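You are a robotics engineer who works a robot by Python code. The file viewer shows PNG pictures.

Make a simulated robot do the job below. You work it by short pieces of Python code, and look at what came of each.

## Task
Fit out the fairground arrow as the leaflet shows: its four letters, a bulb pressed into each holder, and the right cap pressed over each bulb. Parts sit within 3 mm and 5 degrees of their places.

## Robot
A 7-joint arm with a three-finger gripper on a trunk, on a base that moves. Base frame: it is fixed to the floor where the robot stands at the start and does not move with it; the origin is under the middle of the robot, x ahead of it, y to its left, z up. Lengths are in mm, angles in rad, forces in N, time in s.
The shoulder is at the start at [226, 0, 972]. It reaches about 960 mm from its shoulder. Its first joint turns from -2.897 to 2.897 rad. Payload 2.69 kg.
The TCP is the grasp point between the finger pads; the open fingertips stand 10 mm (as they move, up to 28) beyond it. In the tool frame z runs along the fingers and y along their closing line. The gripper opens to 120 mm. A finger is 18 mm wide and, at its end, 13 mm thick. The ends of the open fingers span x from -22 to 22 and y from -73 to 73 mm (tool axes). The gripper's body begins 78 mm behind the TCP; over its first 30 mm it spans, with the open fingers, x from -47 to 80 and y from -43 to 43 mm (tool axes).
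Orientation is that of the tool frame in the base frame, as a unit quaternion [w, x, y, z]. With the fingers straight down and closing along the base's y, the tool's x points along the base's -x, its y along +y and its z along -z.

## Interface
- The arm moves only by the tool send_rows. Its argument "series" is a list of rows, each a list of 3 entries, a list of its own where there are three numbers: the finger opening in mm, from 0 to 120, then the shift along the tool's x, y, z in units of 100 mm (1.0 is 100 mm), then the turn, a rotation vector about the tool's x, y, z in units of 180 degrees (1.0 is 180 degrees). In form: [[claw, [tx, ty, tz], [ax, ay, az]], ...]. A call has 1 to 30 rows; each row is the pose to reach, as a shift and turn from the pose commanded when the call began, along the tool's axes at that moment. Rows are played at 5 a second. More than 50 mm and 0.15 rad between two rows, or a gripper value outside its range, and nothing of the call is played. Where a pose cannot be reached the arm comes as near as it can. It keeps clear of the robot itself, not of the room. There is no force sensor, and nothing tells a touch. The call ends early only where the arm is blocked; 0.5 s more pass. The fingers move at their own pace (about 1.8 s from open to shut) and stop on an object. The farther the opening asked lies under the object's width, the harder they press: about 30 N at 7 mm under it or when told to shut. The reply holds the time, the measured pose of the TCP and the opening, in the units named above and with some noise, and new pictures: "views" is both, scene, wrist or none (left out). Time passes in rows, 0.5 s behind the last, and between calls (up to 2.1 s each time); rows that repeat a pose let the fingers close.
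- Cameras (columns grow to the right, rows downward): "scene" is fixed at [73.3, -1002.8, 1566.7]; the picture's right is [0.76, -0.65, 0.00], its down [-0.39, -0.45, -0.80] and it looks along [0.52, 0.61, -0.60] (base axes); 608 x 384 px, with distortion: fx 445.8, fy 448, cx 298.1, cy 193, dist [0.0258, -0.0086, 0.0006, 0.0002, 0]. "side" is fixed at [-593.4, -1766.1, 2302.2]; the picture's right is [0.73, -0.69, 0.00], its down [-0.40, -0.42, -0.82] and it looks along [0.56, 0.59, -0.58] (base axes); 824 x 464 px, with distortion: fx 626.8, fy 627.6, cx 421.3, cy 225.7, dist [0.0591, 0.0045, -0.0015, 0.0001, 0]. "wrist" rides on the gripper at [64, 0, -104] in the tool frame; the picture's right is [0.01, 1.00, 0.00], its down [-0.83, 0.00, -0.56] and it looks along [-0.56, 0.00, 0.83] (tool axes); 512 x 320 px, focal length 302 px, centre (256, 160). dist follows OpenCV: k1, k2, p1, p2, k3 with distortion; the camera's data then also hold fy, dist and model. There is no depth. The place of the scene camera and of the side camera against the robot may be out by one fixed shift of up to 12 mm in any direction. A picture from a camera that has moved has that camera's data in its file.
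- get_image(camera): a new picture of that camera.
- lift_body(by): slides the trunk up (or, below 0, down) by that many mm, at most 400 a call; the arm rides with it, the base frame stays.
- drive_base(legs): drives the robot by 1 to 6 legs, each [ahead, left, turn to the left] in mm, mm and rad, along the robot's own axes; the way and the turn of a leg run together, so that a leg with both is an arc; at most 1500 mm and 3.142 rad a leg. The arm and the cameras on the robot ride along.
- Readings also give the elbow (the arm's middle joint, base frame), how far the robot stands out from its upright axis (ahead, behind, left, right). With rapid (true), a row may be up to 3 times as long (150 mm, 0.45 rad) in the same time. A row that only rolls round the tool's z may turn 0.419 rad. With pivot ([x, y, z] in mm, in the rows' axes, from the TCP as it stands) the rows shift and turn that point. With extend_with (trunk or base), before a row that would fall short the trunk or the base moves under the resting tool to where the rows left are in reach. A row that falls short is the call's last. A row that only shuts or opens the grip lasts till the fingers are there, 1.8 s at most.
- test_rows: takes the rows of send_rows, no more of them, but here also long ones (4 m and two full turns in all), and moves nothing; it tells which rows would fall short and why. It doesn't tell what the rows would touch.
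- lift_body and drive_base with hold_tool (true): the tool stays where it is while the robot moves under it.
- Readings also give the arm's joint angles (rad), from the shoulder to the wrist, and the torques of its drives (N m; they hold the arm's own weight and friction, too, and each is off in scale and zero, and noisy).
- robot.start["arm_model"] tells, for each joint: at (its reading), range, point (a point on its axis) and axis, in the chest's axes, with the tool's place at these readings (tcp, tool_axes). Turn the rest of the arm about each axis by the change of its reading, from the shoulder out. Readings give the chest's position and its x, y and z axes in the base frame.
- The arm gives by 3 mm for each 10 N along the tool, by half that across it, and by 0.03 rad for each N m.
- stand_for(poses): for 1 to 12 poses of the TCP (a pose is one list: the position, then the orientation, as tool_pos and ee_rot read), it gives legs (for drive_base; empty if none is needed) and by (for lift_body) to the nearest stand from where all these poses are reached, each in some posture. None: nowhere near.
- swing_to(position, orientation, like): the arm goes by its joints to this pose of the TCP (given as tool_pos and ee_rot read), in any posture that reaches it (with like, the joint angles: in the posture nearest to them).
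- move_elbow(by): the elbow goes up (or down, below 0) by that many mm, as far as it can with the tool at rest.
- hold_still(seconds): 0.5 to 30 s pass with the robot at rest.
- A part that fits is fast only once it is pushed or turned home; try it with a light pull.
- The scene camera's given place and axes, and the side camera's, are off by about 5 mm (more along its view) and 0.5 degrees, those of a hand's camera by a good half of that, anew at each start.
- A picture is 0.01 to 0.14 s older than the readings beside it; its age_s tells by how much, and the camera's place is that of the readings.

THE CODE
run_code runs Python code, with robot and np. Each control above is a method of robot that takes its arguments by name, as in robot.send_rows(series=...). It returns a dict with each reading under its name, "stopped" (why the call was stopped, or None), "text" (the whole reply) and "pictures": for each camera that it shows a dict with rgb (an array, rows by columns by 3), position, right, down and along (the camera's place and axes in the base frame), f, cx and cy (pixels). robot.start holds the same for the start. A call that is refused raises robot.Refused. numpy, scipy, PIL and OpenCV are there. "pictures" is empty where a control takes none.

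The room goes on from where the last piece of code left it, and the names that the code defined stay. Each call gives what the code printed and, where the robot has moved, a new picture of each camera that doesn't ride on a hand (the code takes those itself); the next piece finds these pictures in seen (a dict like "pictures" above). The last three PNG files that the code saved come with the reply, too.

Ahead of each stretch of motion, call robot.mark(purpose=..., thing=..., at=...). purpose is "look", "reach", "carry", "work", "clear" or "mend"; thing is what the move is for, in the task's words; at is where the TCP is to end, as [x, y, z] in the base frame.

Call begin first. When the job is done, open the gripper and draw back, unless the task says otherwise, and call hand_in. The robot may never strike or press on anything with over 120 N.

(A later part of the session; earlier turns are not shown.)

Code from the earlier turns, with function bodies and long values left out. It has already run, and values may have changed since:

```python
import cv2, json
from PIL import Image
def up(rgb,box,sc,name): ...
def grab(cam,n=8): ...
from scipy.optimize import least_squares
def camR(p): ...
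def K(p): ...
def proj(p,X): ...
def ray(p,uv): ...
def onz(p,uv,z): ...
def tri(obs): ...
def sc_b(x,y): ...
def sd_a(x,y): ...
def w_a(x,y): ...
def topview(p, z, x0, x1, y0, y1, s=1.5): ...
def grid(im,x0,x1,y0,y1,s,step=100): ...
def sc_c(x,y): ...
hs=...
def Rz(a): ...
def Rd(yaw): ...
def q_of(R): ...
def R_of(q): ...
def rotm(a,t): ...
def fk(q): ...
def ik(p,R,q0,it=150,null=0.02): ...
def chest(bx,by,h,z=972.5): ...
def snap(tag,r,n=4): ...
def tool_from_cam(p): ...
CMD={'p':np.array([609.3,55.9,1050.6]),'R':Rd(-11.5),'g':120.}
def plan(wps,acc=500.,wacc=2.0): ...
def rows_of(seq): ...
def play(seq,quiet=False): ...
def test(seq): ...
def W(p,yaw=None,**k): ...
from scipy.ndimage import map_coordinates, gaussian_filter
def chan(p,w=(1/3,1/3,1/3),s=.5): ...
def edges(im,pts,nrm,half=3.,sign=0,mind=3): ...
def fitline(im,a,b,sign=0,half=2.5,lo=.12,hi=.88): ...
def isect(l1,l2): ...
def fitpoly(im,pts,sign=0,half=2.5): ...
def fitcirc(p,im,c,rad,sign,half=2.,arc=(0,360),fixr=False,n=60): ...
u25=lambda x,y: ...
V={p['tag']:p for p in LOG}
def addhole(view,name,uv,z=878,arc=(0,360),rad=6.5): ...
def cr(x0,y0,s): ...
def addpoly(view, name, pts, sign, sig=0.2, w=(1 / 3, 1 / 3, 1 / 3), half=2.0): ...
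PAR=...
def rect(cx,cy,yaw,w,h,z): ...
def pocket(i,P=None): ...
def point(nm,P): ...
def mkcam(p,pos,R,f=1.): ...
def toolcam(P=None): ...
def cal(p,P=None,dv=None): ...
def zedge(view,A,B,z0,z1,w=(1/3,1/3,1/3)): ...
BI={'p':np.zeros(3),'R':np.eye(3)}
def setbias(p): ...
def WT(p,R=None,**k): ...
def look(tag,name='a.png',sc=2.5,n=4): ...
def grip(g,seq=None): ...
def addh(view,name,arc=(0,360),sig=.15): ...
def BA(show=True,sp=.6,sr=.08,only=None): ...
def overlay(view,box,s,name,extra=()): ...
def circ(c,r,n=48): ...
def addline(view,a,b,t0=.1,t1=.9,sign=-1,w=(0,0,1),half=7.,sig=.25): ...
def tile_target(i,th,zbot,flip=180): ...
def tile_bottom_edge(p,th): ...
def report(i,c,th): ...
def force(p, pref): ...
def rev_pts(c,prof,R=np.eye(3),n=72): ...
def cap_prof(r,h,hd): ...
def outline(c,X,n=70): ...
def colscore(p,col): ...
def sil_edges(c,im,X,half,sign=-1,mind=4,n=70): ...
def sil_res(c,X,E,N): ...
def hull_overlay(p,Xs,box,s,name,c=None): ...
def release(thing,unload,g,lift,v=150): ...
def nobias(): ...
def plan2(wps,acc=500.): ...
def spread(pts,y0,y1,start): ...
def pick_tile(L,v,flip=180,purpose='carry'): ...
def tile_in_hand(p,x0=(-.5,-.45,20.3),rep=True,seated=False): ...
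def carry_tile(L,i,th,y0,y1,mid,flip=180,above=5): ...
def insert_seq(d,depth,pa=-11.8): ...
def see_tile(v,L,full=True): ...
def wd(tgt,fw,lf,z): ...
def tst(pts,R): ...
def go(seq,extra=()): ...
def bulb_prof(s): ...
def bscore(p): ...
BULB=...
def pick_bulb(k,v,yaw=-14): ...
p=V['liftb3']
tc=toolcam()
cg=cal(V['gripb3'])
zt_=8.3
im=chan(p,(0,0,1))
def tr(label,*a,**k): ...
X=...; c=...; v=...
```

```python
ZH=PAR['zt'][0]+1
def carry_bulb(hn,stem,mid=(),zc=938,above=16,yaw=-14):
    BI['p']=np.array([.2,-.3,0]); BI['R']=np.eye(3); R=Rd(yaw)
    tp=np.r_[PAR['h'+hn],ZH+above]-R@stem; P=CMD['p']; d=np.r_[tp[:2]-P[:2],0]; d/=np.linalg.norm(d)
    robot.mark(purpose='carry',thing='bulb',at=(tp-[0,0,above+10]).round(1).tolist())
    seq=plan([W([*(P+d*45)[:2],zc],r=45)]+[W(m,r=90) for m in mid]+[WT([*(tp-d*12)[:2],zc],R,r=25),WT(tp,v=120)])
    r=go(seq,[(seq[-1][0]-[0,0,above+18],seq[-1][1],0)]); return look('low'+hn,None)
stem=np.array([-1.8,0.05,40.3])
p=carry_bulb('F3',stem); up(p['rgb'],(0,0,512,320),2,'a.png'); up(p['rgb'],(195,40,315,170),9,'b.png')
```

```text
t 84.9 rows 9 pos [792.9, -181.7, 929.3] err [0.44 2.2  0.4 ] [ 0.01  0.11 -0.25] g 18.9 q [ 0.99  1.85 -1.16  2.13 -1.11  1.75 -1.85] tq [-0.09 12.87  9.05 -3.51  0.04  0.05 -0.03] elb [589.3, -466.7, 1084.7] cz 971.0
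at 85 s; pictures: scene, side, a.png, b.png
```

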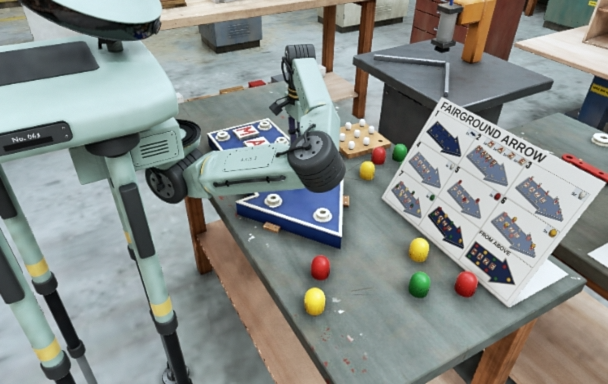

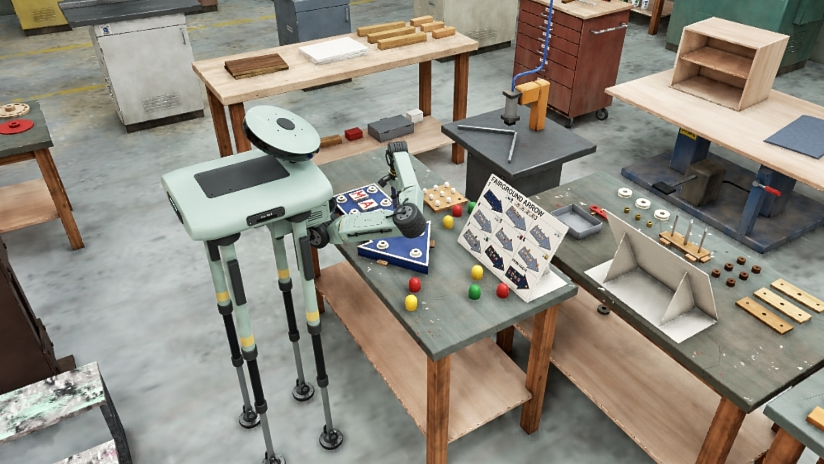

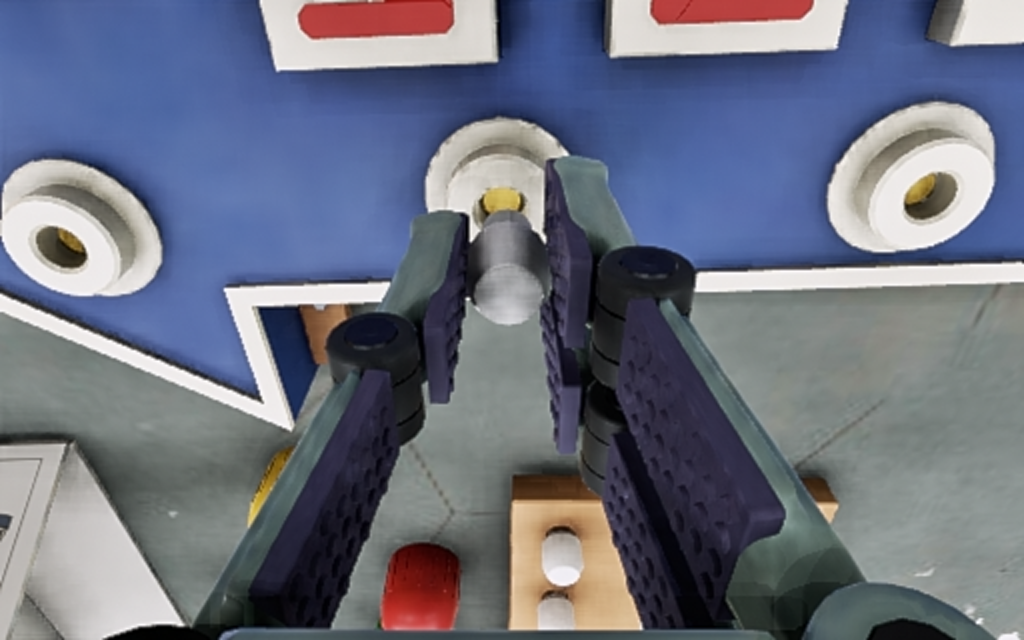

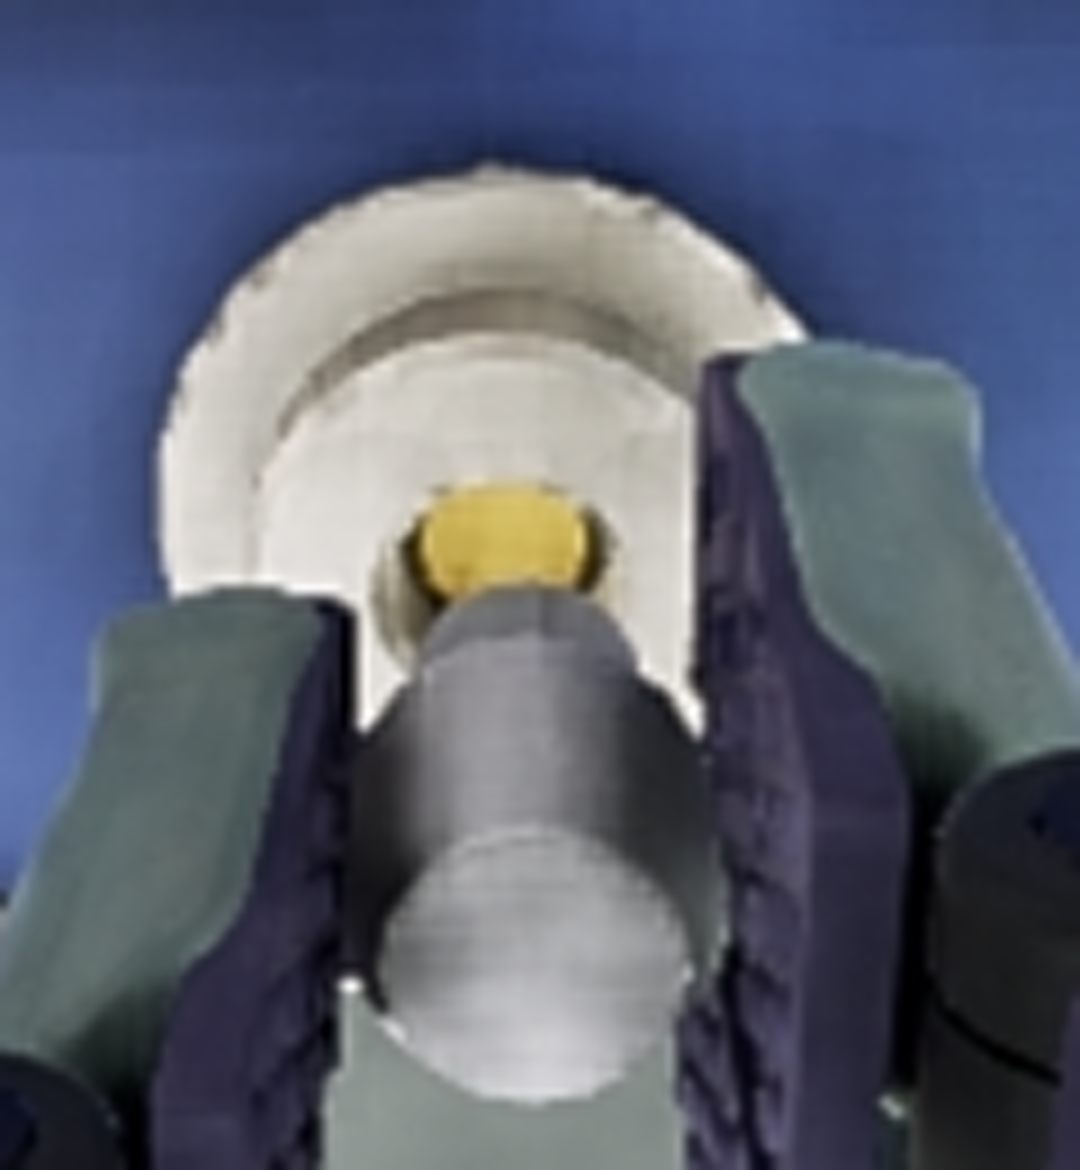

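```python
def redim(p): 
    a=p['rgb'].astype(float); return gaussian_filter(a[...,0],.5)
FL=np.array([23.2,2.5])
def fl_pts(hn,FL_=None,P=None):
    R,h=FL if FL_ is None else FL_; return rev_pts(np.r_[(P or PAR)['h'+hn],PAR['zf'][0]],[(R,0),(R,h)],n=96)
def fingermask(p,grow=3):
    """pixels that the fingers (and what they hold) may cover"""
    tc=toolcam(); g=p['g']/2; tip=28-(60-np.sqrt(max(60**2-(g-17)**2,0))); m=np.zeros((320,512),np.uint8)
    def box(x,y,z): 
        X=np.array([[a,b,c] for a in x for b in y for c in z],float); uv=proj(tc,X); cv2.fillConvexPoly(m,cv2.convexHull(np.round(uv).astype(np.int32)),1)
    box((-10,10),(-g,-g-14.5),(tip,tip-45)); box((-23,23),(g,g+14.5),(tip,tip-45))
    box((-12,12),(-g,-g-24),(tip-28,tip-60)); box((-25,25),(g,g+24),(tip-28,tip-60))
    box((-12,12),(-g-3,-max(g+24,48)),(tip-45,-70)); box((-25,25),(g+3,max(g+24,48)),(tip-45,-70))
    return cv2.dilate(m,np.ones((2*grow+1,2*grow+1),np.uint8))
def vis(m,E):
    i=np.round(E).astype(int); ok=(i[:,0]>=0)&(i[:,0]<512)&(i[:,1]>=0)&(i[:,1]<312); ok[ok]=m[i[ok,1],i[ok,0]]==0; return ok
def fl_edges(p,c,hn,half,mask,span=100):
    X=fl_pts(hn); ctr=np.r_[PAR['h'+hn],PAR['zf'][0]]
    if (ctr-c['position'])@c['along']<40: return np.zeros((0,2)),np.zeros((0,2))
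    P,N=outline(c,X,90); Q=onz(c,P,ctr[2]+1)-ctr; d=(c['position']-ctr)[:2]; ang=np.degrees(np.arccos(np.clip(Q[:,:2]@d/np.linalg.norm(Q[:,:2],axis=1)/np.linalg.norm(d),-1,1)))
    k=(ang<span)&vis(mask,P)&vis(mask,P+N*half)&vis(mask,P-N*half)
    if k.sum()<5: return np.zeros((0,2)),np.zeros((0,2))
    E,ok=edges(redim(p),P[k],N[k],half,-1,12); return E[ok],N[k][ok]
v='lowF3'; addh(v,'F2'); addh(v,'F4'); BA(False,only=v,sp=1)
ob=[]
for vv,hn in [('lowF3','F2'),('lowF3','F4'),('way1','F3'),('step','F3'),('way1','N4'),('emptyP2','N2'),('lowA','N2'),('lowE','F3')]:
    c=cal(V[vv]); ob.append((c,hn)+fl_edges(V[vv],c,hn,3,fingermask(V[vv])))
f=least_squares(lambda x:np.concatenate([sil_res(c,fl_pts(hn,x),E,N) for c,hn,E,N in ob]),FL,loss='soft_l1',f_scale=.3); FL=f.x; print(FL,[np.round(np.median(sil_res(c,fl_pts(hn),E,N)),2) for c,hn,E,N in ob])
def locate(v,holes=(),flanges=(),held=None,target=None,show='a.png',box=(0,0,512,320),sc=2.5):
    p=V[v]; m=fingermask(p)
    if held is not None: cv2.fillConvexPoly(m,cv2.convexHull(np.round(proj(toolcam(),held)).astype(np.int32)),1); m=cv2.dilate(m,np.ones((3,3),np.uint8))
    dv=np.zeros(6)
    for half in (7,3,1.8):
        c=cal(p,dv=dv); ob=[(hn,)+fl_edges(p,c,hn,half,m) for hn in flanges]; ob=[o for o in ob if len(o[1])>4]; hp=[]
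        if half<5:
            for hn in holes:
                cc=fitcirc(c,chan(p,(0,0,1)),point(hn,PAR),6.8,1,2.5)[0]; hp.append((hn,proj(c,cc)[0]))
        def res(x):
            c=cal(p,dv=x); return np.concatenate([sil_res(c,fl_pts(hn),E,N)/(.6 if hn==target else 1.) for hn,E,N in ob]+[(proj(c,point(hn,PAR))[0]-uv)/.25 for hn,uv in hp]+[x/np.r_[1.2,1.2,.8,.08,.08,.08]])
        f=least_squares(res,dv,loss='soft_l1',f_scale=1); dv=f.x
    PAR['v'+v]=dv; c=cal(p)
    print('view shift',dv,{hn:(len(E),np.round(np.median(abs(sil_res(c,fl_pts(hn),E,N))),2)) for hn,E,N in ob},[(hn,proj(c,point(hn,PAR))[0]-uv) for hn,uv in hp])
    if show:
        x0,y0,x1,y1=box; im=cv2.resize(p['rgb'][y0:y1,x0:x1],None,fx=sc,fy=sc,interpolation=cv2.INTER_CUBIC); T=lambda uv:np.round(((uv-[x0,y0]+.5)*sc-.5)*16).astype(np.int32)
        for hn,E,N in ob:
            cv2.polylines(im,[T(outline(c,fl_pts(hn))[0])],True,(0,255,255),1,cv2.LINE_AA,4); cv2.polylines(im,[T(proj(c,circ(point(hn,PAR),6.8)))],True,(255,0,0),1,cv2.LINE_AA,4)
            for e in T(E): cv2.circle(im,tuple(int(q) for q in e),24,(255,0,255),-1,cv2.LINE_AA,4)
        Image.fromarray(im).save(show)
    return c
def stem_fit(p,stem,r=6.45):
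    tc=toolcam(); best=None
    a=p['rgb'].astype(float); s=np.array(stem,float)
    for half in (3.,1.5):
        th_=np.radians(np.linspace(-58,58,40)); U=np.c_[np.cos(th_),np.sin(th_),0*th_]; uv=proj(tc,s+U*r); nn=proj(tc,s+U*(r+.1))-uv; nn/=np.linalg.norm(nn,axis=1)[:,None]
        E,ok=edges(chan(p,(.6,.4,0)),uv,nn,half,1,4); X=onz(tc,E[ok],s[2])[:,:2]
        f=least_squares(lambda x:np.linalg.norm(X-x,axis=1)-r,s[:2],loss='soft_l1',f_scale=.15); s[:2]=f.x
    print('stem',s,'res',np.median(abs(f.fun)).round(2),ok.mean()); return s
def off(c,hn,stem):
    d=c['TP']+c['TR']@stem-np.r_[PAR['h'+hn],ZH]; print('offset from',hn,d); return d
c=locate('lowF3',holes=('F2','F4'),flanges=('F2','F3','F4'),target='F3'); stem=stem_fit(V['lowF3'],stem); stem_fit(V['liftb3'],stem); setbias(V['lowF3']); d=off(c,'F3',stem)
```

```text
lowF3 F2 off [-0.37 -0.73] 6.98 0.06 1.0
lowF3 F4 off [-0.21 -2.36] 6.91 0.07 1.0
[22.1   8.35] [np.float64(0.12), np.float64(0.78), np.float64(-0.36), np.float64(0.13), np.float64(-0.1), np.float64(0.54), np.float64(0.32), np.float64(0.1)]
view shift [ 0.92  1.3  -1.57  0.05 -0.03 -0.07] {'F2': (46, np.float64(0.56)), 'F3': (36, np.float64(0.38)), 'F4': (44, np.float64(0.66))} [('F2', array([0.54, 0.05])), ('F4', array([-0.96,  0.11]))]
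stem [-1.95 -0.01 40.3 ] res 0.08 0.775
stem [-1.83 -0.05 40.3 ] res 0.05 1.0
true TCP [ 792.56 -181.86  927.1 ] bias [ 0.1   2.03 -1.81] [-0.17 -0.04 -0.32]
offset from F3 [ 0.06  2.11 14.2 ]
at 85 s; pictures: a.png
```

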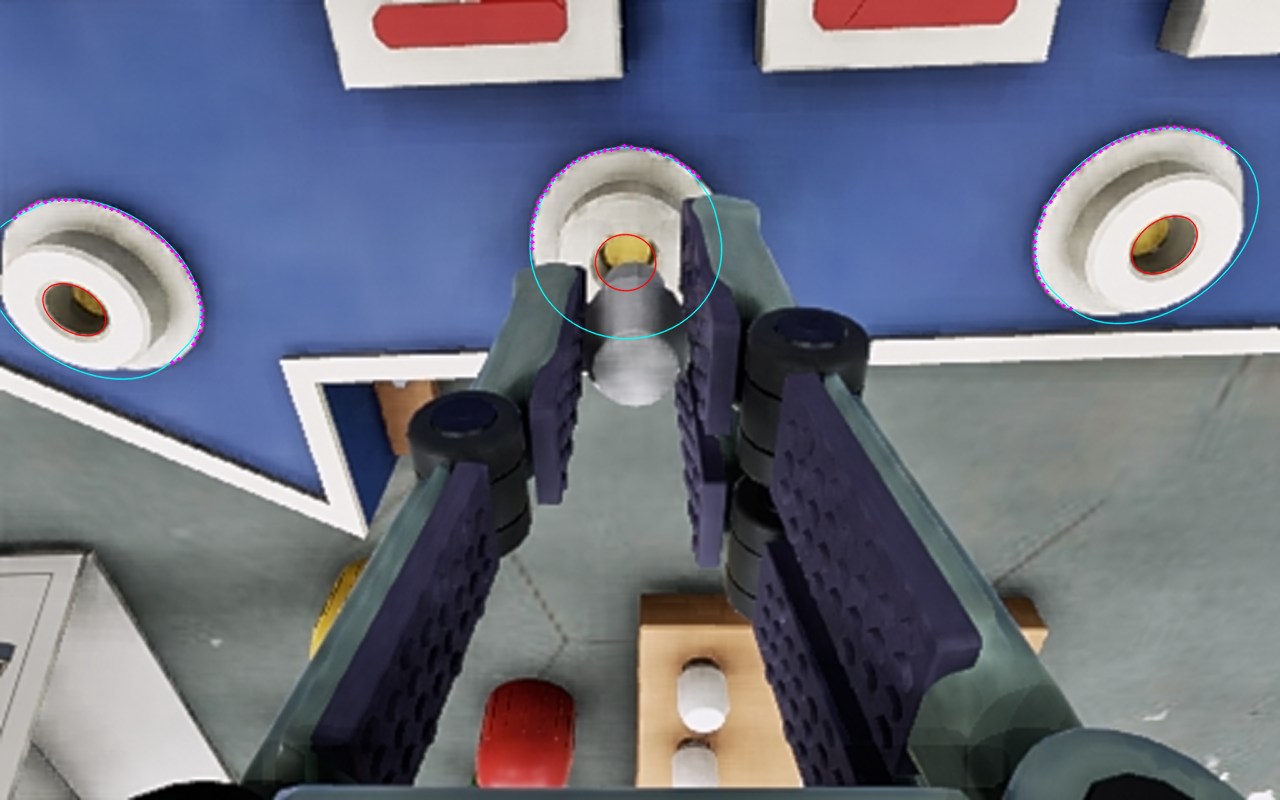

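```python
FL=np.array([22.95,2.7])
def fl_pts(hn,FL_=None,P=None):
    R,h=FL if FL_ is None else FL_; return rev_pts(np.r_[(P or PAR)['h'+hn],PAR['zf'][0]],[(R,h)],n=96)
BA(False,sp=.9); ZH=PAR['zt'][0]+1; print(PAR['zt'],PAR['zf'],PAR['mt'],PAR['vlowF3'])
ob=[]
for vv,hn in [('lowF3','F2'),('lowF3','F4'),('way1','F3'),('step','F3'),('way1','N4'),('emptyP2','N2'),('lowA','N2'),('lowE','F3'),('afterdrive','N2')]:
    c=cal(V[vv]); ob.append((c,hn)+fl_edges(V[vv],c,hn,3,fingermask(V[vv])))
f=least_squares(lambda x:np.concatenate([sil_res(c,fl_pts(hn,x),E,N) for c,hn,E,N in ob]),FL,loss='soft_l1',f_scale=.3); FL=f.x; print(FL,[float(np.round(np.median(sil_res(c,fl_pts(hn),E,N)),2)) for c,hn,E,N in ob])
c=locate('lowF3',holes=('F2','F4'),flanges=('F2','F3','F4'),target='F3',box=(195,40,315,170),sc=9); setbias(V['lowF3']); d=off(c,'F3',stem)
for k in hs: print(k,Rz(11.8)[:2,:2]@(PAR['h'+k]-PAR['pk'][:2]))
```

```text
[871.65] [858.47] [2.52 0.59 0.  ] [ 0.59  1.07 -0.88  0.04 -0.01 -0.03]
[22.99  2.28] [0.05, 0.12, 0.06, 0.13, -0.02, -0.21, -0.56, 0.21, -0.15]
view shift [ 0.45  0.86 -0.84  0.13 -0.01 -0.  ] {'F2': (49, np.float64(0.09)), 'F3': (37, np.float64(0.18)), 'F4': (49, np.float64(0.12))} [('F2', array([-0.06,  0.16])), ('F4', array([0.1 , 0.19]))]
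true TCP [ 792.09 -182.31  927.83] bias [-0.37  1.59 -1.08] [-0.09 -0.02 -0.26]
offset from F3 [-0.4   1.9  14.88]
N1 [-73.03  14.96]
N2 [ -72.97 -105.36]
N3 [ -73.03 -225.77]
N4 [ -79.44 -355.85]
T [   0.4  -465.28]
F4 [  80.2  -355.48]
F3 [  73.11 -225.67]
F2 [  73.2  -105.57]
F1 [73.52 14.91]
at 85 s; pictures: a.png
```

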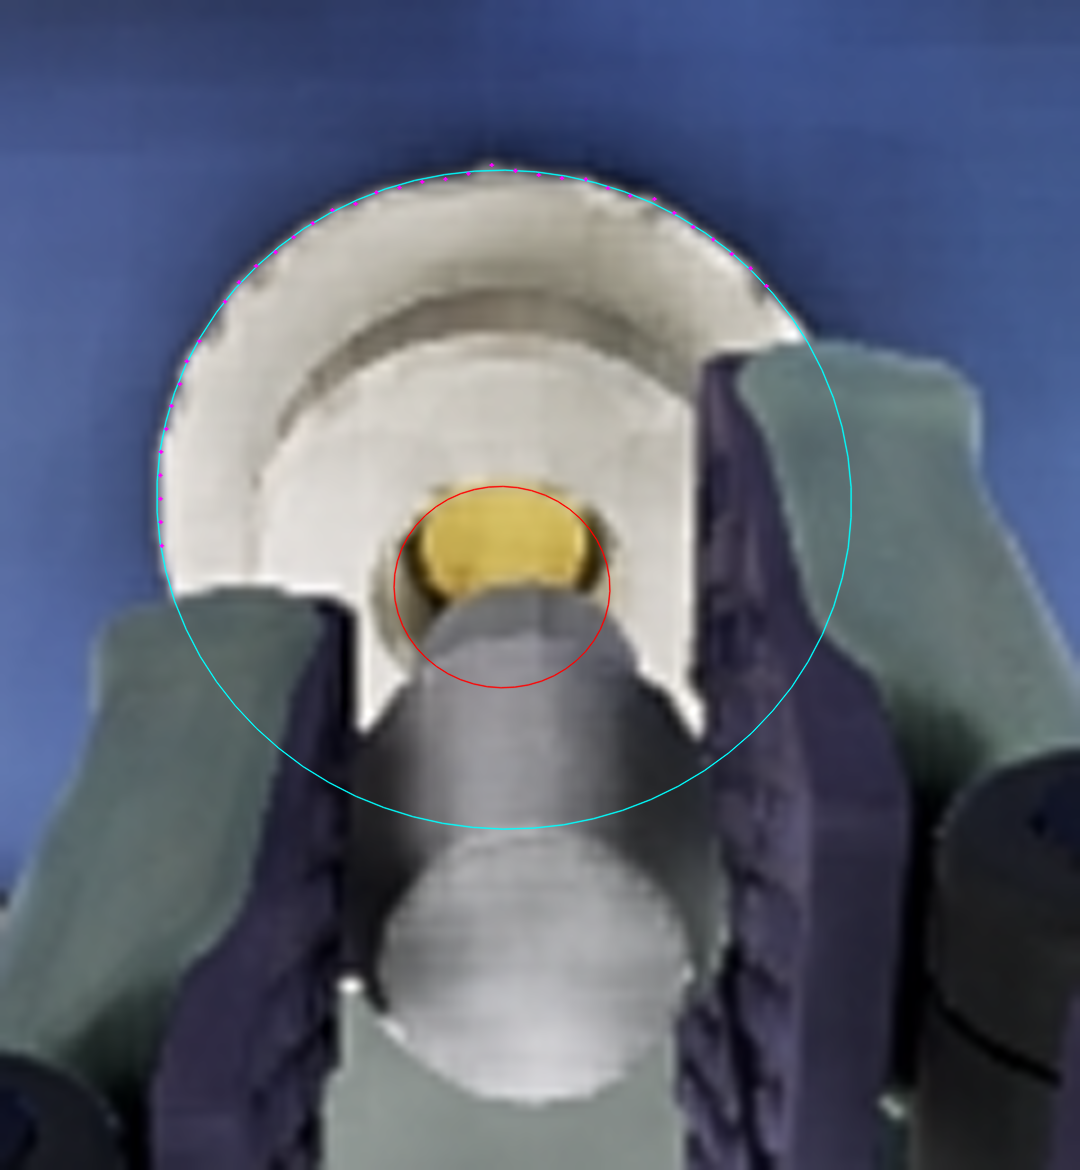

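```python
P=CMD['p']; sh=np.r_[-d[:2],0]; R=CMD['R']
seq=[(P+sh+[0,0,-4],R,0),(P+sh+[0,0,-(d[2]-3.5)],R,0),(P+sh+[0,0,-(d[2]+3)],R,0)]
r=go(seq); p=look('mouthF3',None); c=locate('mouthF3',holes=('F2',),flanges=('F2','F3','F4'),target='F3',box=(195,40,315,170),sc=9); setbias(p); d=off(c,'F3',stem); print(force(p,V['lowF3']))
```

```text
t 85.9 rows 3 pos [791.7, -184.5, 909.9] err [-1.15  1.29 -1.12] [ 0.    0.   -0.25] g 18.9 q [ 0.99  1.83 -1.2   2.16 -1.15  1.72 -1.85] tq [ 0.29 13.06  8.59 -2.8   0.36  0.22 -0.02] elb [587.6, -472.8, 1076.9] cz 971.0
view shift [ 0.91  0.46 -0.07  0.01 -0.   -0.  ] {'F2': (45, np.float64(0.1)), 'F3': (28, np.float64(0.2)), 'F4': (41, np.float64(0.1))} [('F2', array([-0.08,  0.18]))]
true TCP [ 792.46 -184.23  909.68] bias [-0.4   1.56 -1.34] [-0.05 -0.13 -0.27]
offset from F3 [ 0.05 -0.   -3.26]
[2.15 0.7  0.54]
at 86 s; pictures: scene, side, a.png
```

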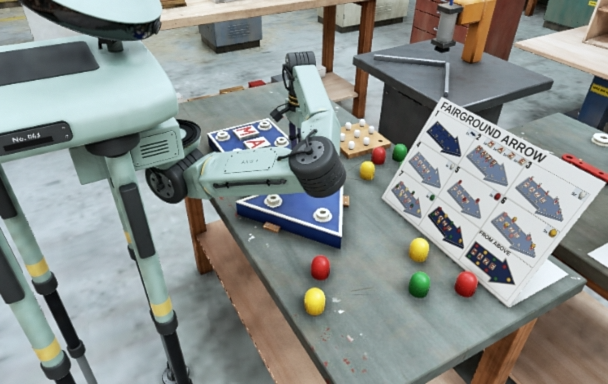

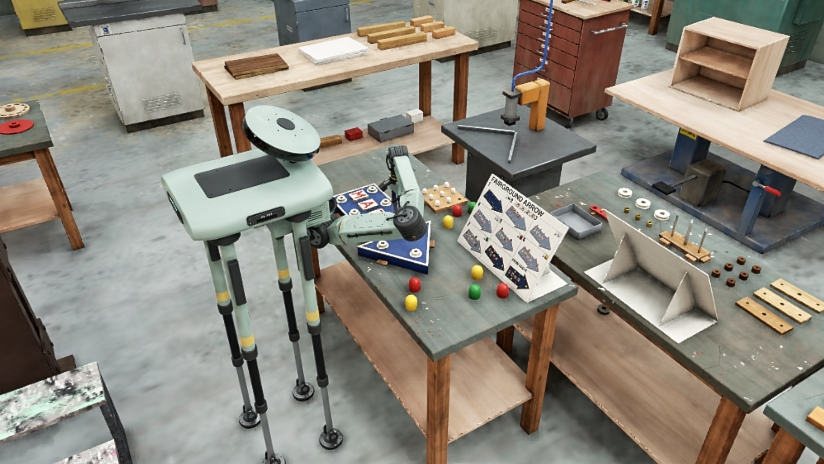

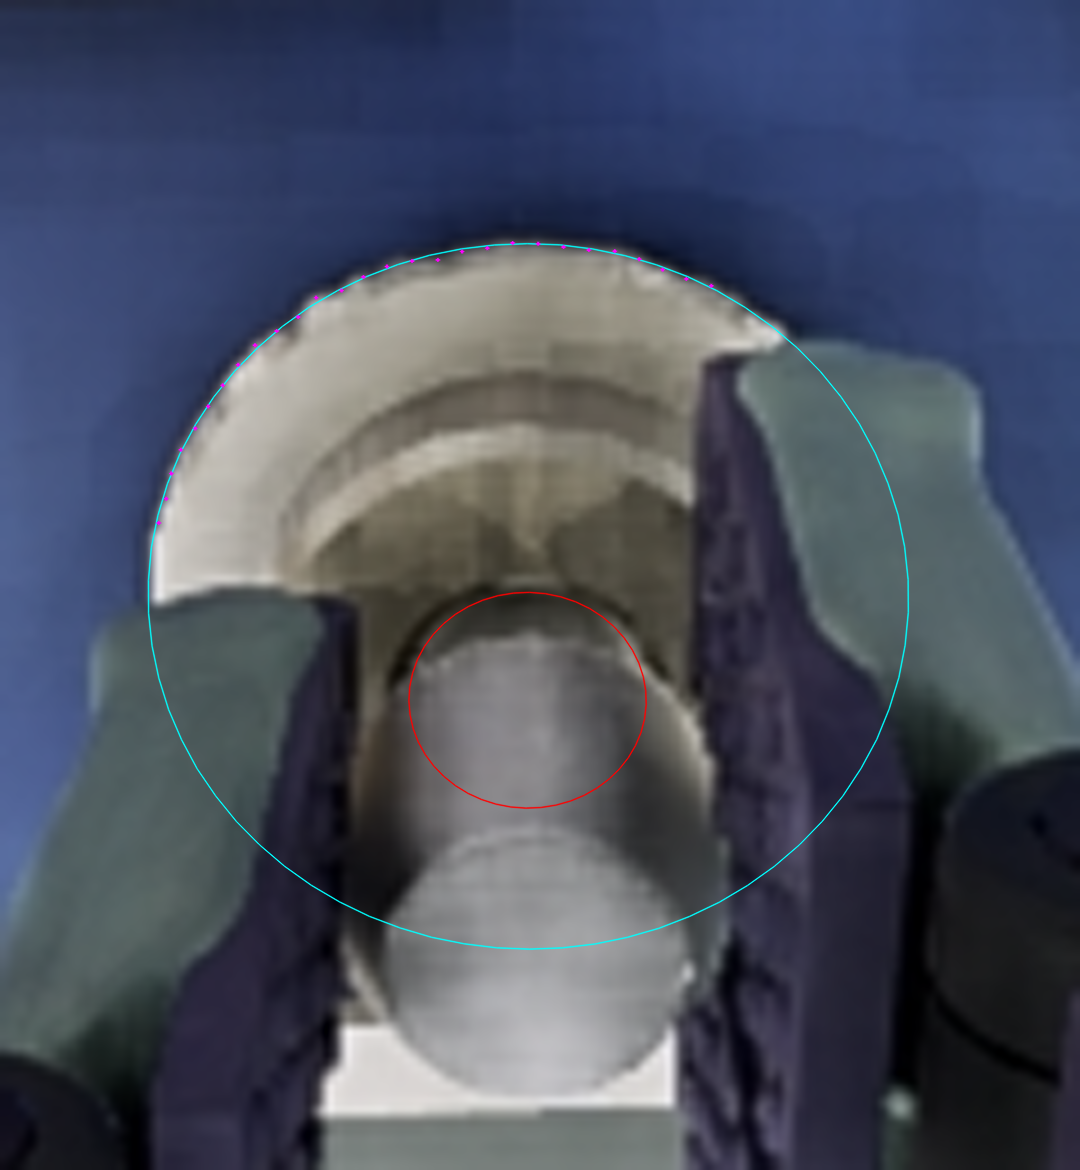

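```python
robot.mark(purpose='work',thing='bulb',at=[792.4,-184.2,902.5])
P=CMD['p']; R=CMD['R']
r=go([(P+[0,0,-z],R,0) for z in (4.5,8.5,12)]); p=look('prF3',None); c=locate('prF3',holes=(),flanges=('F2','F3','F4'),target='F3',box=(195,40,315,170),sc=9); setbias(p); d=off(c,'F3',stem); print(force(p,V['lowF3']))
def top_fit(p,x0=(-1.64,.45),z=8.3):
    c,rad,res,fr=fitcirc(toolcam(),chan(p),[*x0,z],7.6,-1,2.5); print('top',c,round(rad,2),round(res,2)); return c
for k in ('liftb3','lowF3','prF3'): top_fit(V[k])
```

```text
t 86.7 rows 3 pos [794.1, -184.9, 905.7] err [1.25 0.89 6.68] [ 0.2  -0.26 -0.14] g 18.9 q [ 1.    1.82 -1.21  2.16 -1.16  1.71 -1.85] tq [-0.01 10.81  3.37 -0.81  0.27  0.91 -0.01] elb [587.2, -477.9, 1071.3] cz 970.5
view shift [ 0.1   1.63 -1.49  0.05 -0.01 -0.01] {'F2': (43, np.float64(0.19)), 'F3': (26, np.float64(0.19)), 'F4': (38, np.float64(0.1))} []
true TCP [ 792.87 -184.43  904.43] bias [0.01 1.36 5.41] [ 0.16 -0.42 -0.26]
offset from F3 [ 0.66 -0.06 -8.5 ]
[ 2.3  1.1 16.2]
top [-1.64  0.45  8.3 ] 7.64 0.14
top [-1.74  0.39  8.3 ] 7.57 0.15
top [-1.18  0.41  8.3 ] 7.19 0.09
at 87 s; pictures: scene, side, a.png
```

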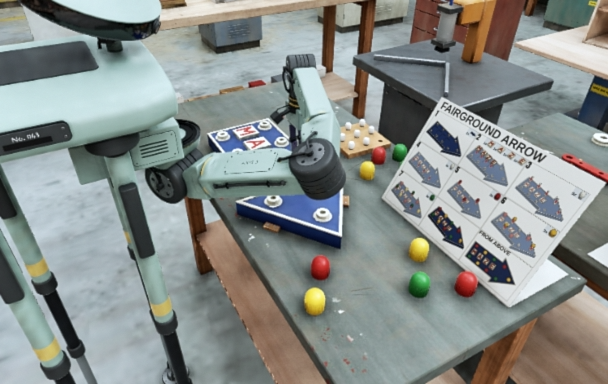

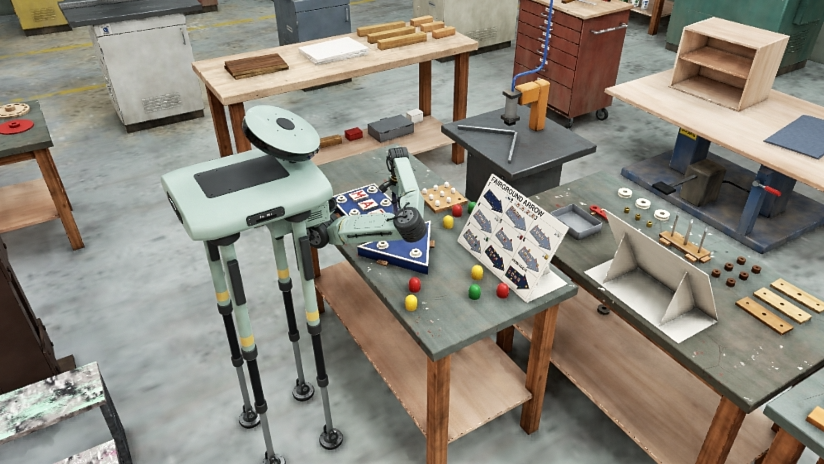

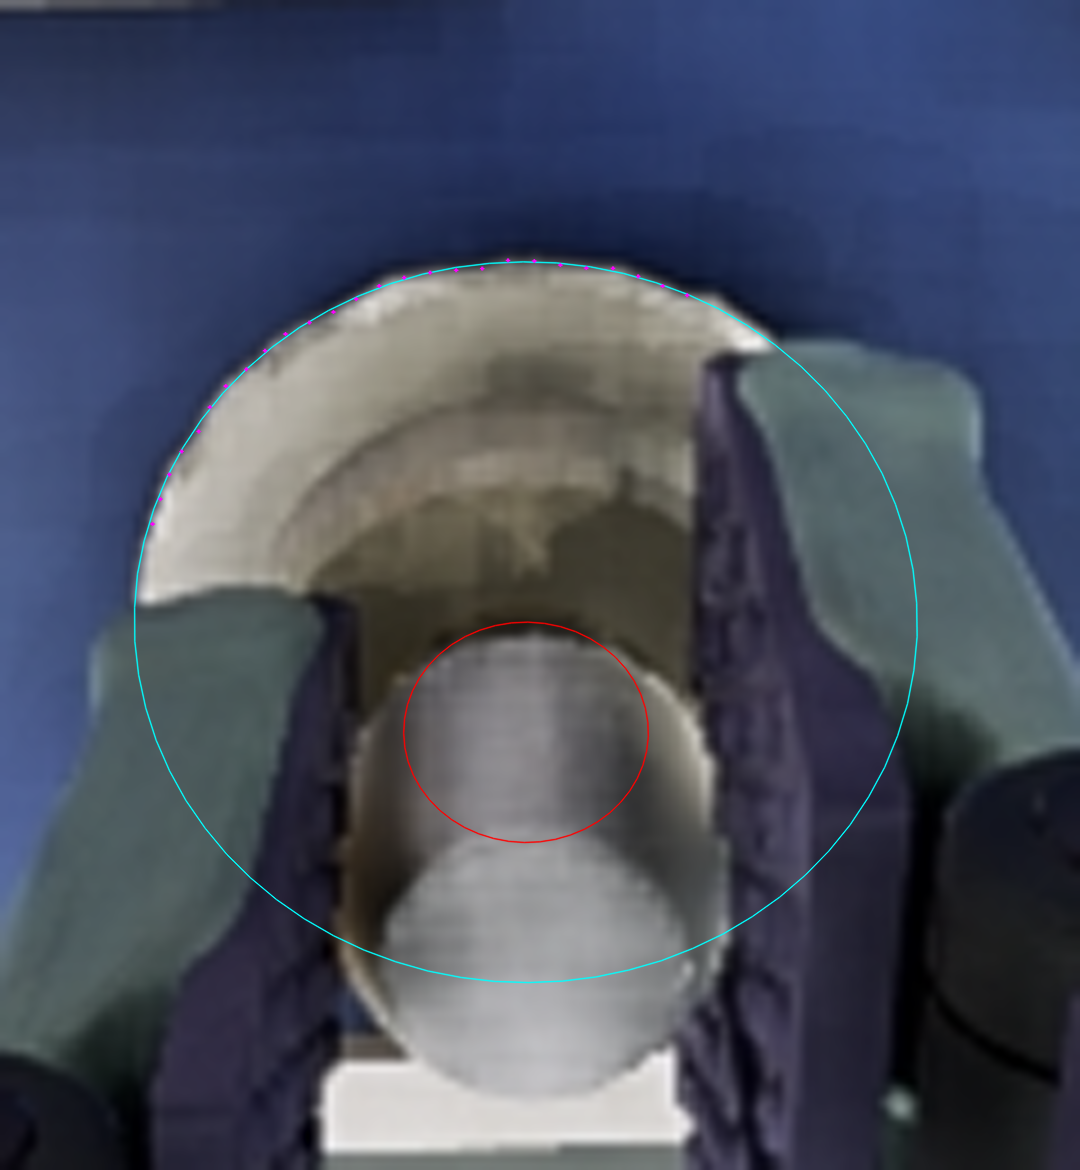

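```python
P=CMD['p']; R=CMD['R']
r=go([(P+[0,0,-z],R,0) for z in (2,4)]); p=look('pr2F3',None); c=locate('pr2F3',holes=(),flanges=('F2','F3','F4'),target='F3',box=(195,40,315,170),sc=9); setbias(p); d=off(c,'F3',stem); print(force(p,V['lowF3'])); top_fit(p)
```

```text
t 87.3 rows 2 pos [794.0, -185.0, 905.6] err [ 1.15  0.79 10.58] [ 0.17 -0.48 -0.14] g 18.9 q [ 1.    1.82 -1.21  2.16 -1.16  1.71 -1.85] tq [0.78 9.69 0.01 1.05 0.09 0.7  0.01] elb [587.2, -477.9, 1071.3] cz 970.5
view shift [ 0.45 -0.23  0.17  0.06 -0.01 -0.01] {'F2': (42, np.float64(0.1)), 'F3': (26, np.float64(0.2)), 'F4': (38, np.float64(0.11))} []
true TCP [ 792.91 -184.63  904.23] bias [0.05 1.16 9.2 ] [ 0.1  -0.53 -0.28]
offset from F3 [ 0.78 -0.3  -8.7 ]
[ 3.18  2.31 26.06]
top [-1.23  0.4   8.3 ] 7.23 0.1
at 87 s; pictures: scene, side, a.png
```

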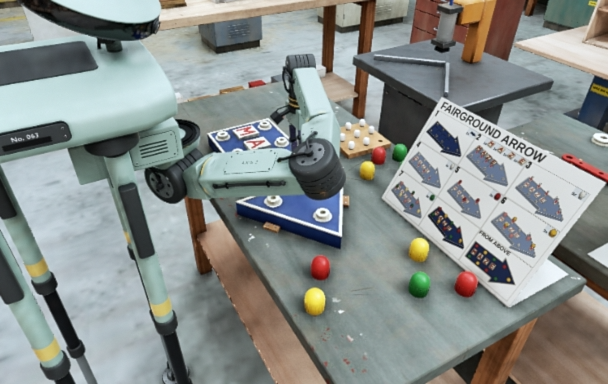

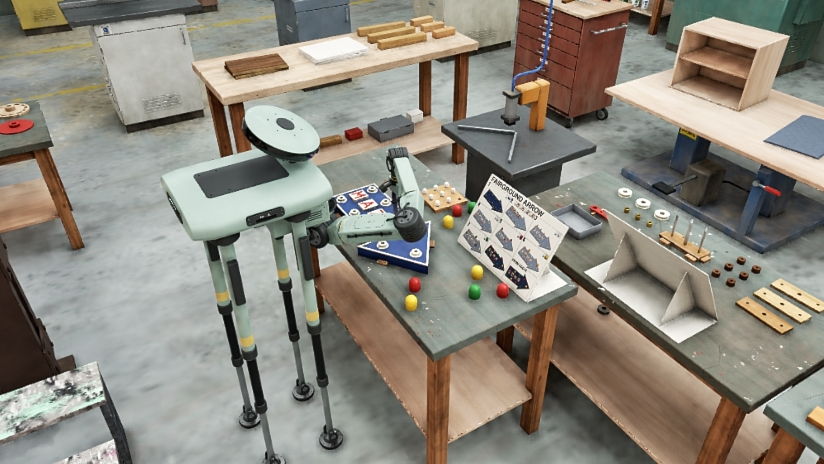

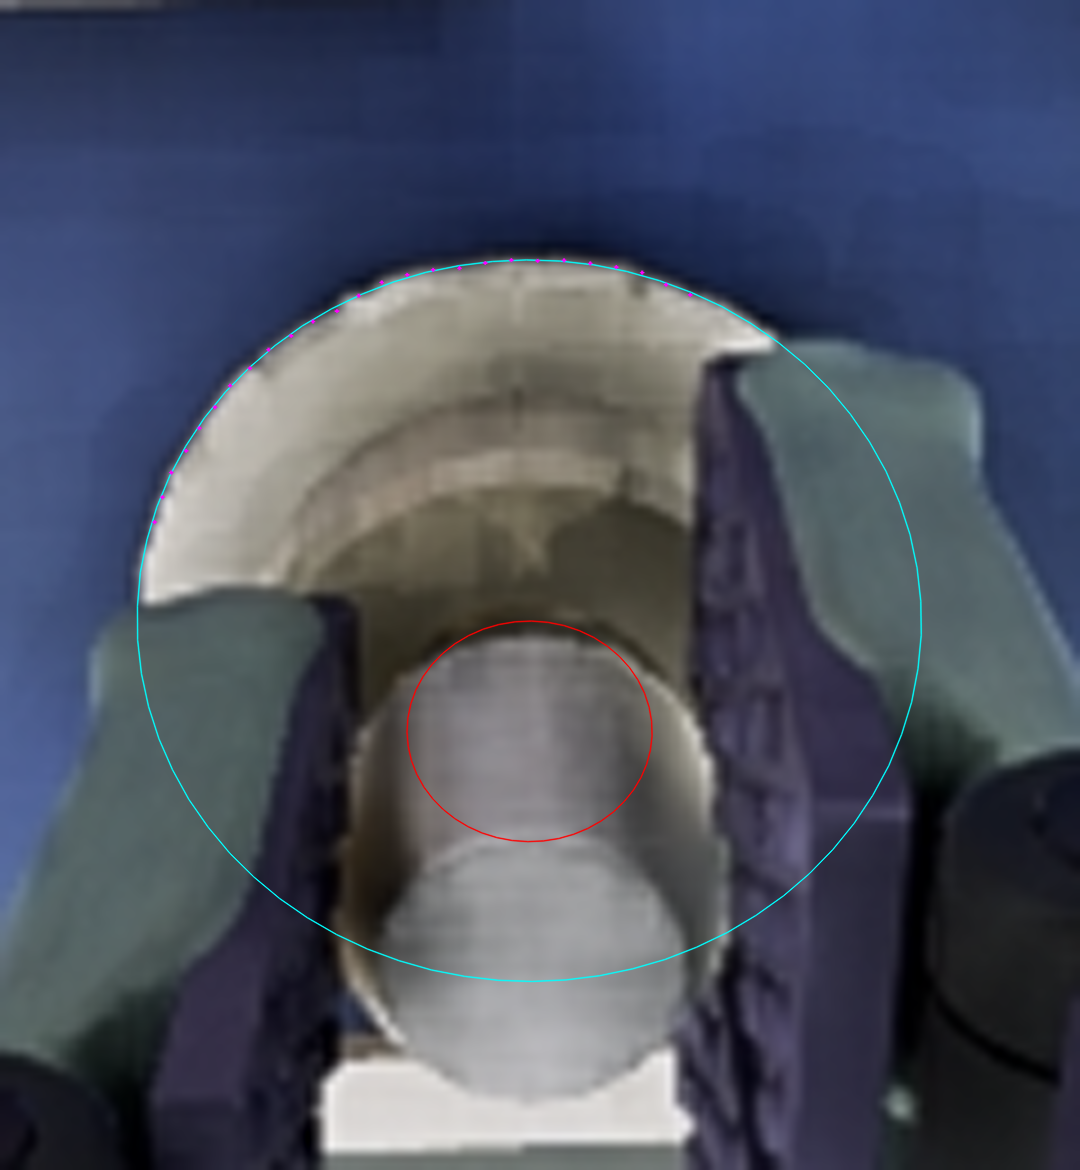

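```python
P=CMD['p']; R=CMD['R']
r=go([(P+[0,0,z],R,0) for z in (7,12.3)]); p=look('pullF3',None); c=locate('pullF3',holes=(),flanges=('F2','F3','F4'),target='F3',box=(195,40,315,170),sc=9); setbias(p); d=off(c,'F3',stem); print(force(p,V['lowF3'])); top_fit(p)
```

```text
t 88.2 rows 2 pos [792.1, -185.9, 907.3] err [-0.75 -0.11 -0.02] [ 0.31 -0.27 -0.02] g 18.9 q [ 1.    1.82 -1.2   2.16 -1.15  1.72 -1.85] tq [ 0.7  14.06  8.68 -3.08  0.34  1.   -0.03] elb [585.1, -475.8, 1072.6] cz 969.8
view shift [-0.34  1.59  0.08  0.08 -0.01 -0.04] {'F2': (44, np.float64(0.11)), 'F3': (27, np.float64(0.19)), 'F4': (40, np.float64(0.11))} []
true TCP [ 792.43 -185.26  906.99] bias [-0.42  0.53 -0.34] [ 0.11 -0.3  -0.25]
offset from F3 [ 0.15 -0.92 -5.95]
[ 3.37  2.72 -1.65]
top [-1.22  0.35  8.3 ] 7.19 0.11
at 88 s; pictures: scene, side, a.png
```

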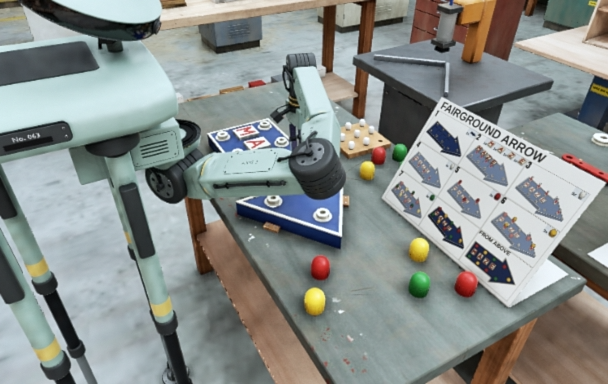

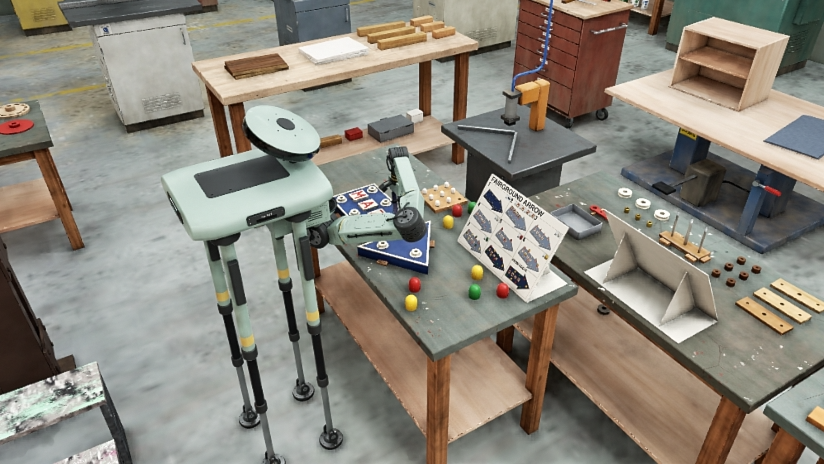

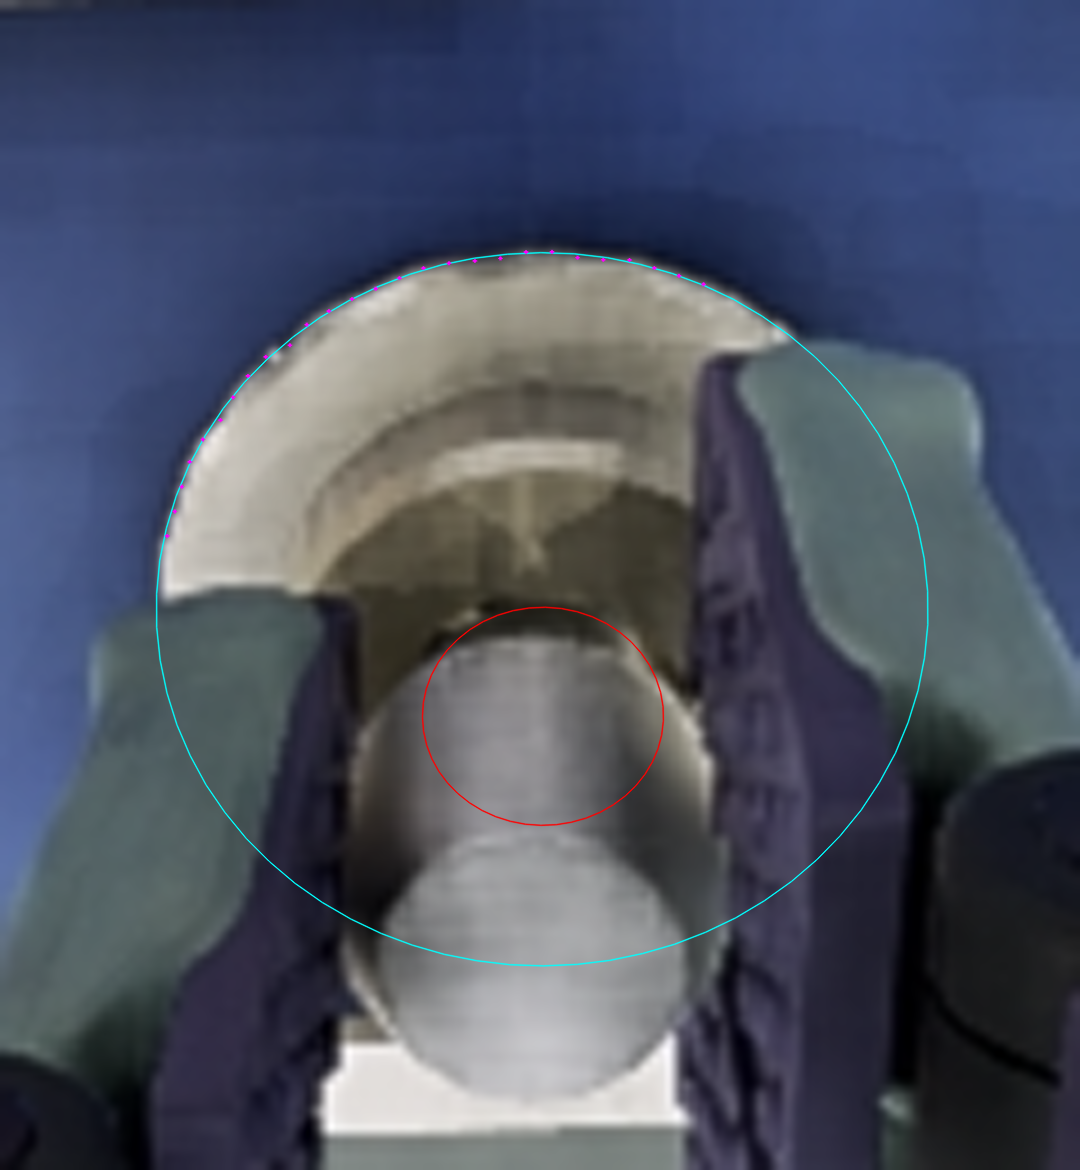

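```python
robot.mark(purpose='mend',thing='bulb',at=[792.4,-184.2,904.3])
cnt=[0]
def probe(dz,hn,fl,ref,dxy=(0,0),part=None,show=None):
    P=CMD['p']; r=play([(P+[dxy[0],dxy[1],dz],CMD['R'],CMD['g'])],quiet=True); cnt[0]+=1; t=f'pb{cnt[0]}'; p=look(t,None)
    import io,contextlib
    with contextlib.redirect_stdout(io.StringIO()): c=locate(t,flanges=fl,target=hn,show=show,box=(195,40,315,170),sc=9,held=part)
    d=c['TP']+c['TR']@stem-np.r_[PAR['h'+hn],ZH]; print('cmd z %.1f'%CMD['p'][2],'TCP',c['TP'],'read',r['tool_pos'][2],'off',d,'over %.1f'%(c['TP'][2]-CMD['p'][2]),'F',force(p,ref)); return d
fl=('F2','F3','F4')
d=probe(-2.5,'F3',fl,V['lowF3'],dxy=(0,.5))
d=probe(-1.7,'F3',fl,V['lowF3'])
d=probe(-1.7,'F3',fl,V['lowF3'],show='a.png')
```

```text
cmd z 904.8 TCP [ 792.52 -185.25  905.59] read 905.1 off [ 0.23 -0.92 -7.35] over 0.8 F [2.22 2.09 2.6 ]
cmd z 903.1 TCP [ 792.62 -185.15  903.96] read 904.7 off [ 0.28 -0.87 -8.98] over 0.8 F [2.99 2.62 1.87]
cmd z 901.4 TCP [ 792.4  -185.14  903.8 ] read 904.5 off [ 0.18 -0.87 -9.13] over 2.4 F [1.75 3.01 8.42]
at 90 s; pictures: scene, side, a.png
```

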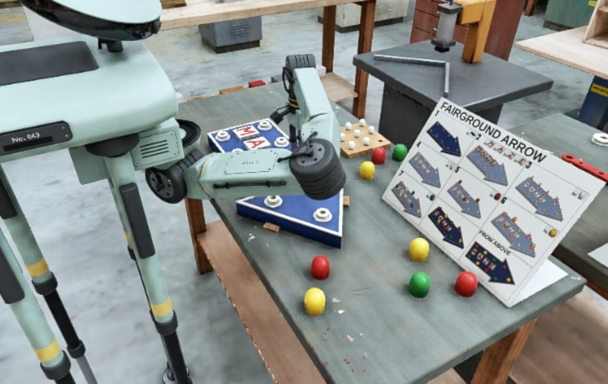

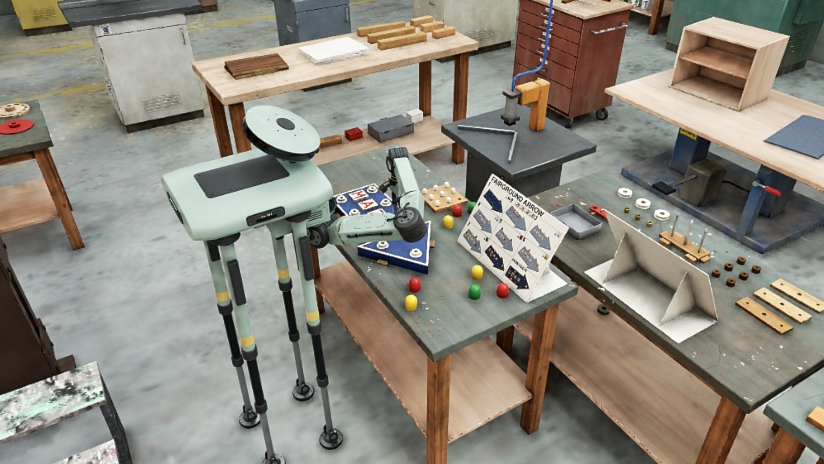

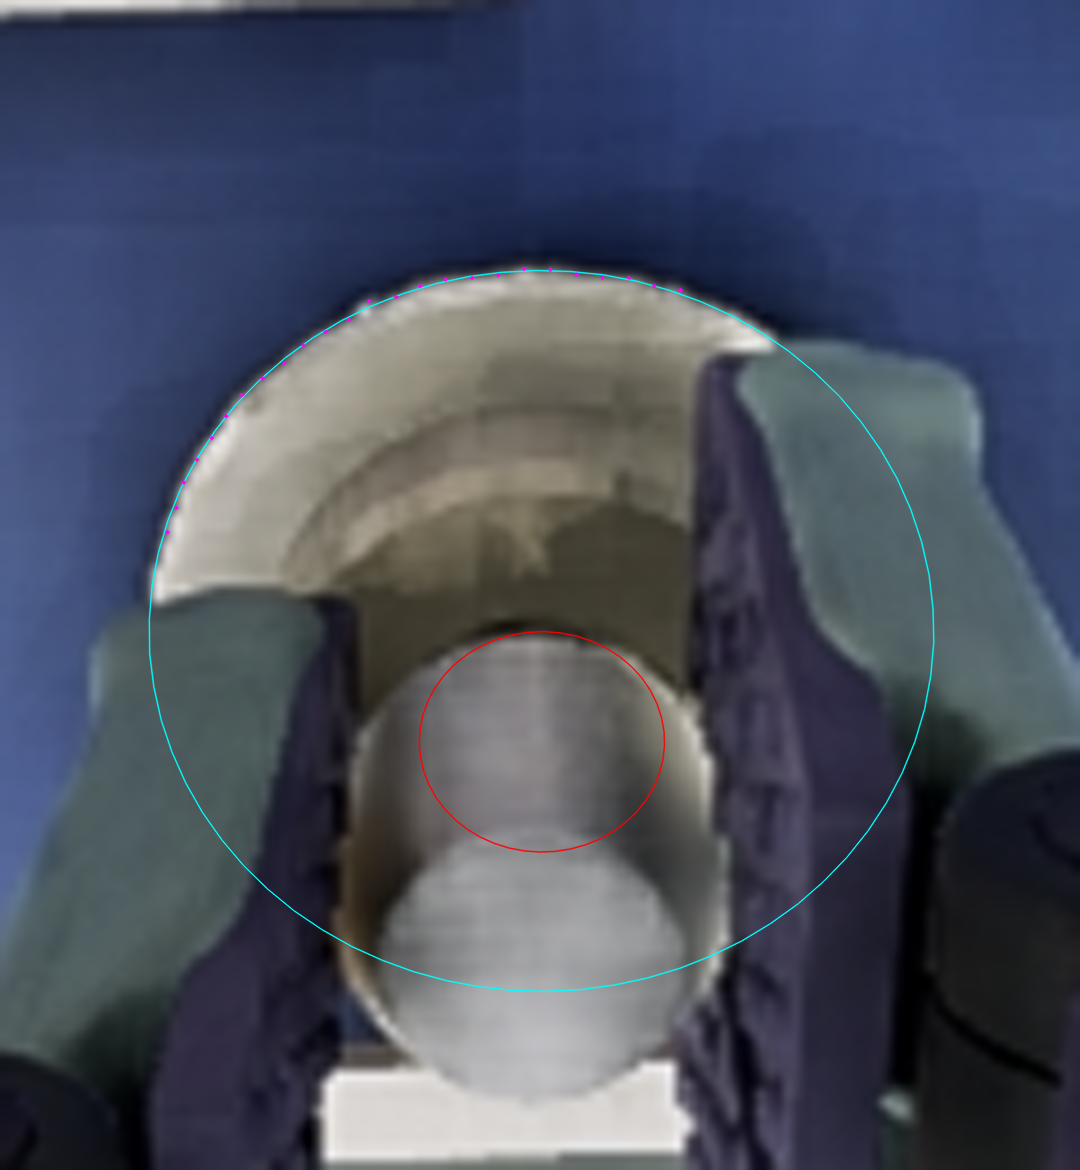

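```python
d=probe(-4,'F3',fl,V['lowF3'],dxy=(0,.4))
d=probe(5.5,'F3',fl,V['lowF3'])
d=probe(1.5,'F3',fl,V['lowF3'])
d=probe(1.0,'F3',fl,V['lowF3'],show='a.png')
```

```text
cmd z 897.4 TCP [ 792.21 -185.13  903.54] read 904.3 off [ 0.1  -0.84 -9.38] over 6.1 F [ 3.53  0.14 19.08]
cmd z 902.9 TCP [ 792.36 -184.85  903.9 ] read 904.6 off [ 0.06 -0.67 -9.04] over 1.0 F [ 3.05 -0.59  1.52]
cmd z 904.4 TCP [ 792.43 -184.92  903.98] read 904.8 off [ 0.12 -0.66 -8.96] over -0.4 F [ 2.71  2.57 -0.93]
cmd z 905.4 TCP [ 792.71 -184.91  904.81] read 906.0 off [ 0.25 -0.72 -8.13] over -0.6 F [ 1.87  1.09 -2.51]
at 92 s; pictures: scene, side, a.png
```

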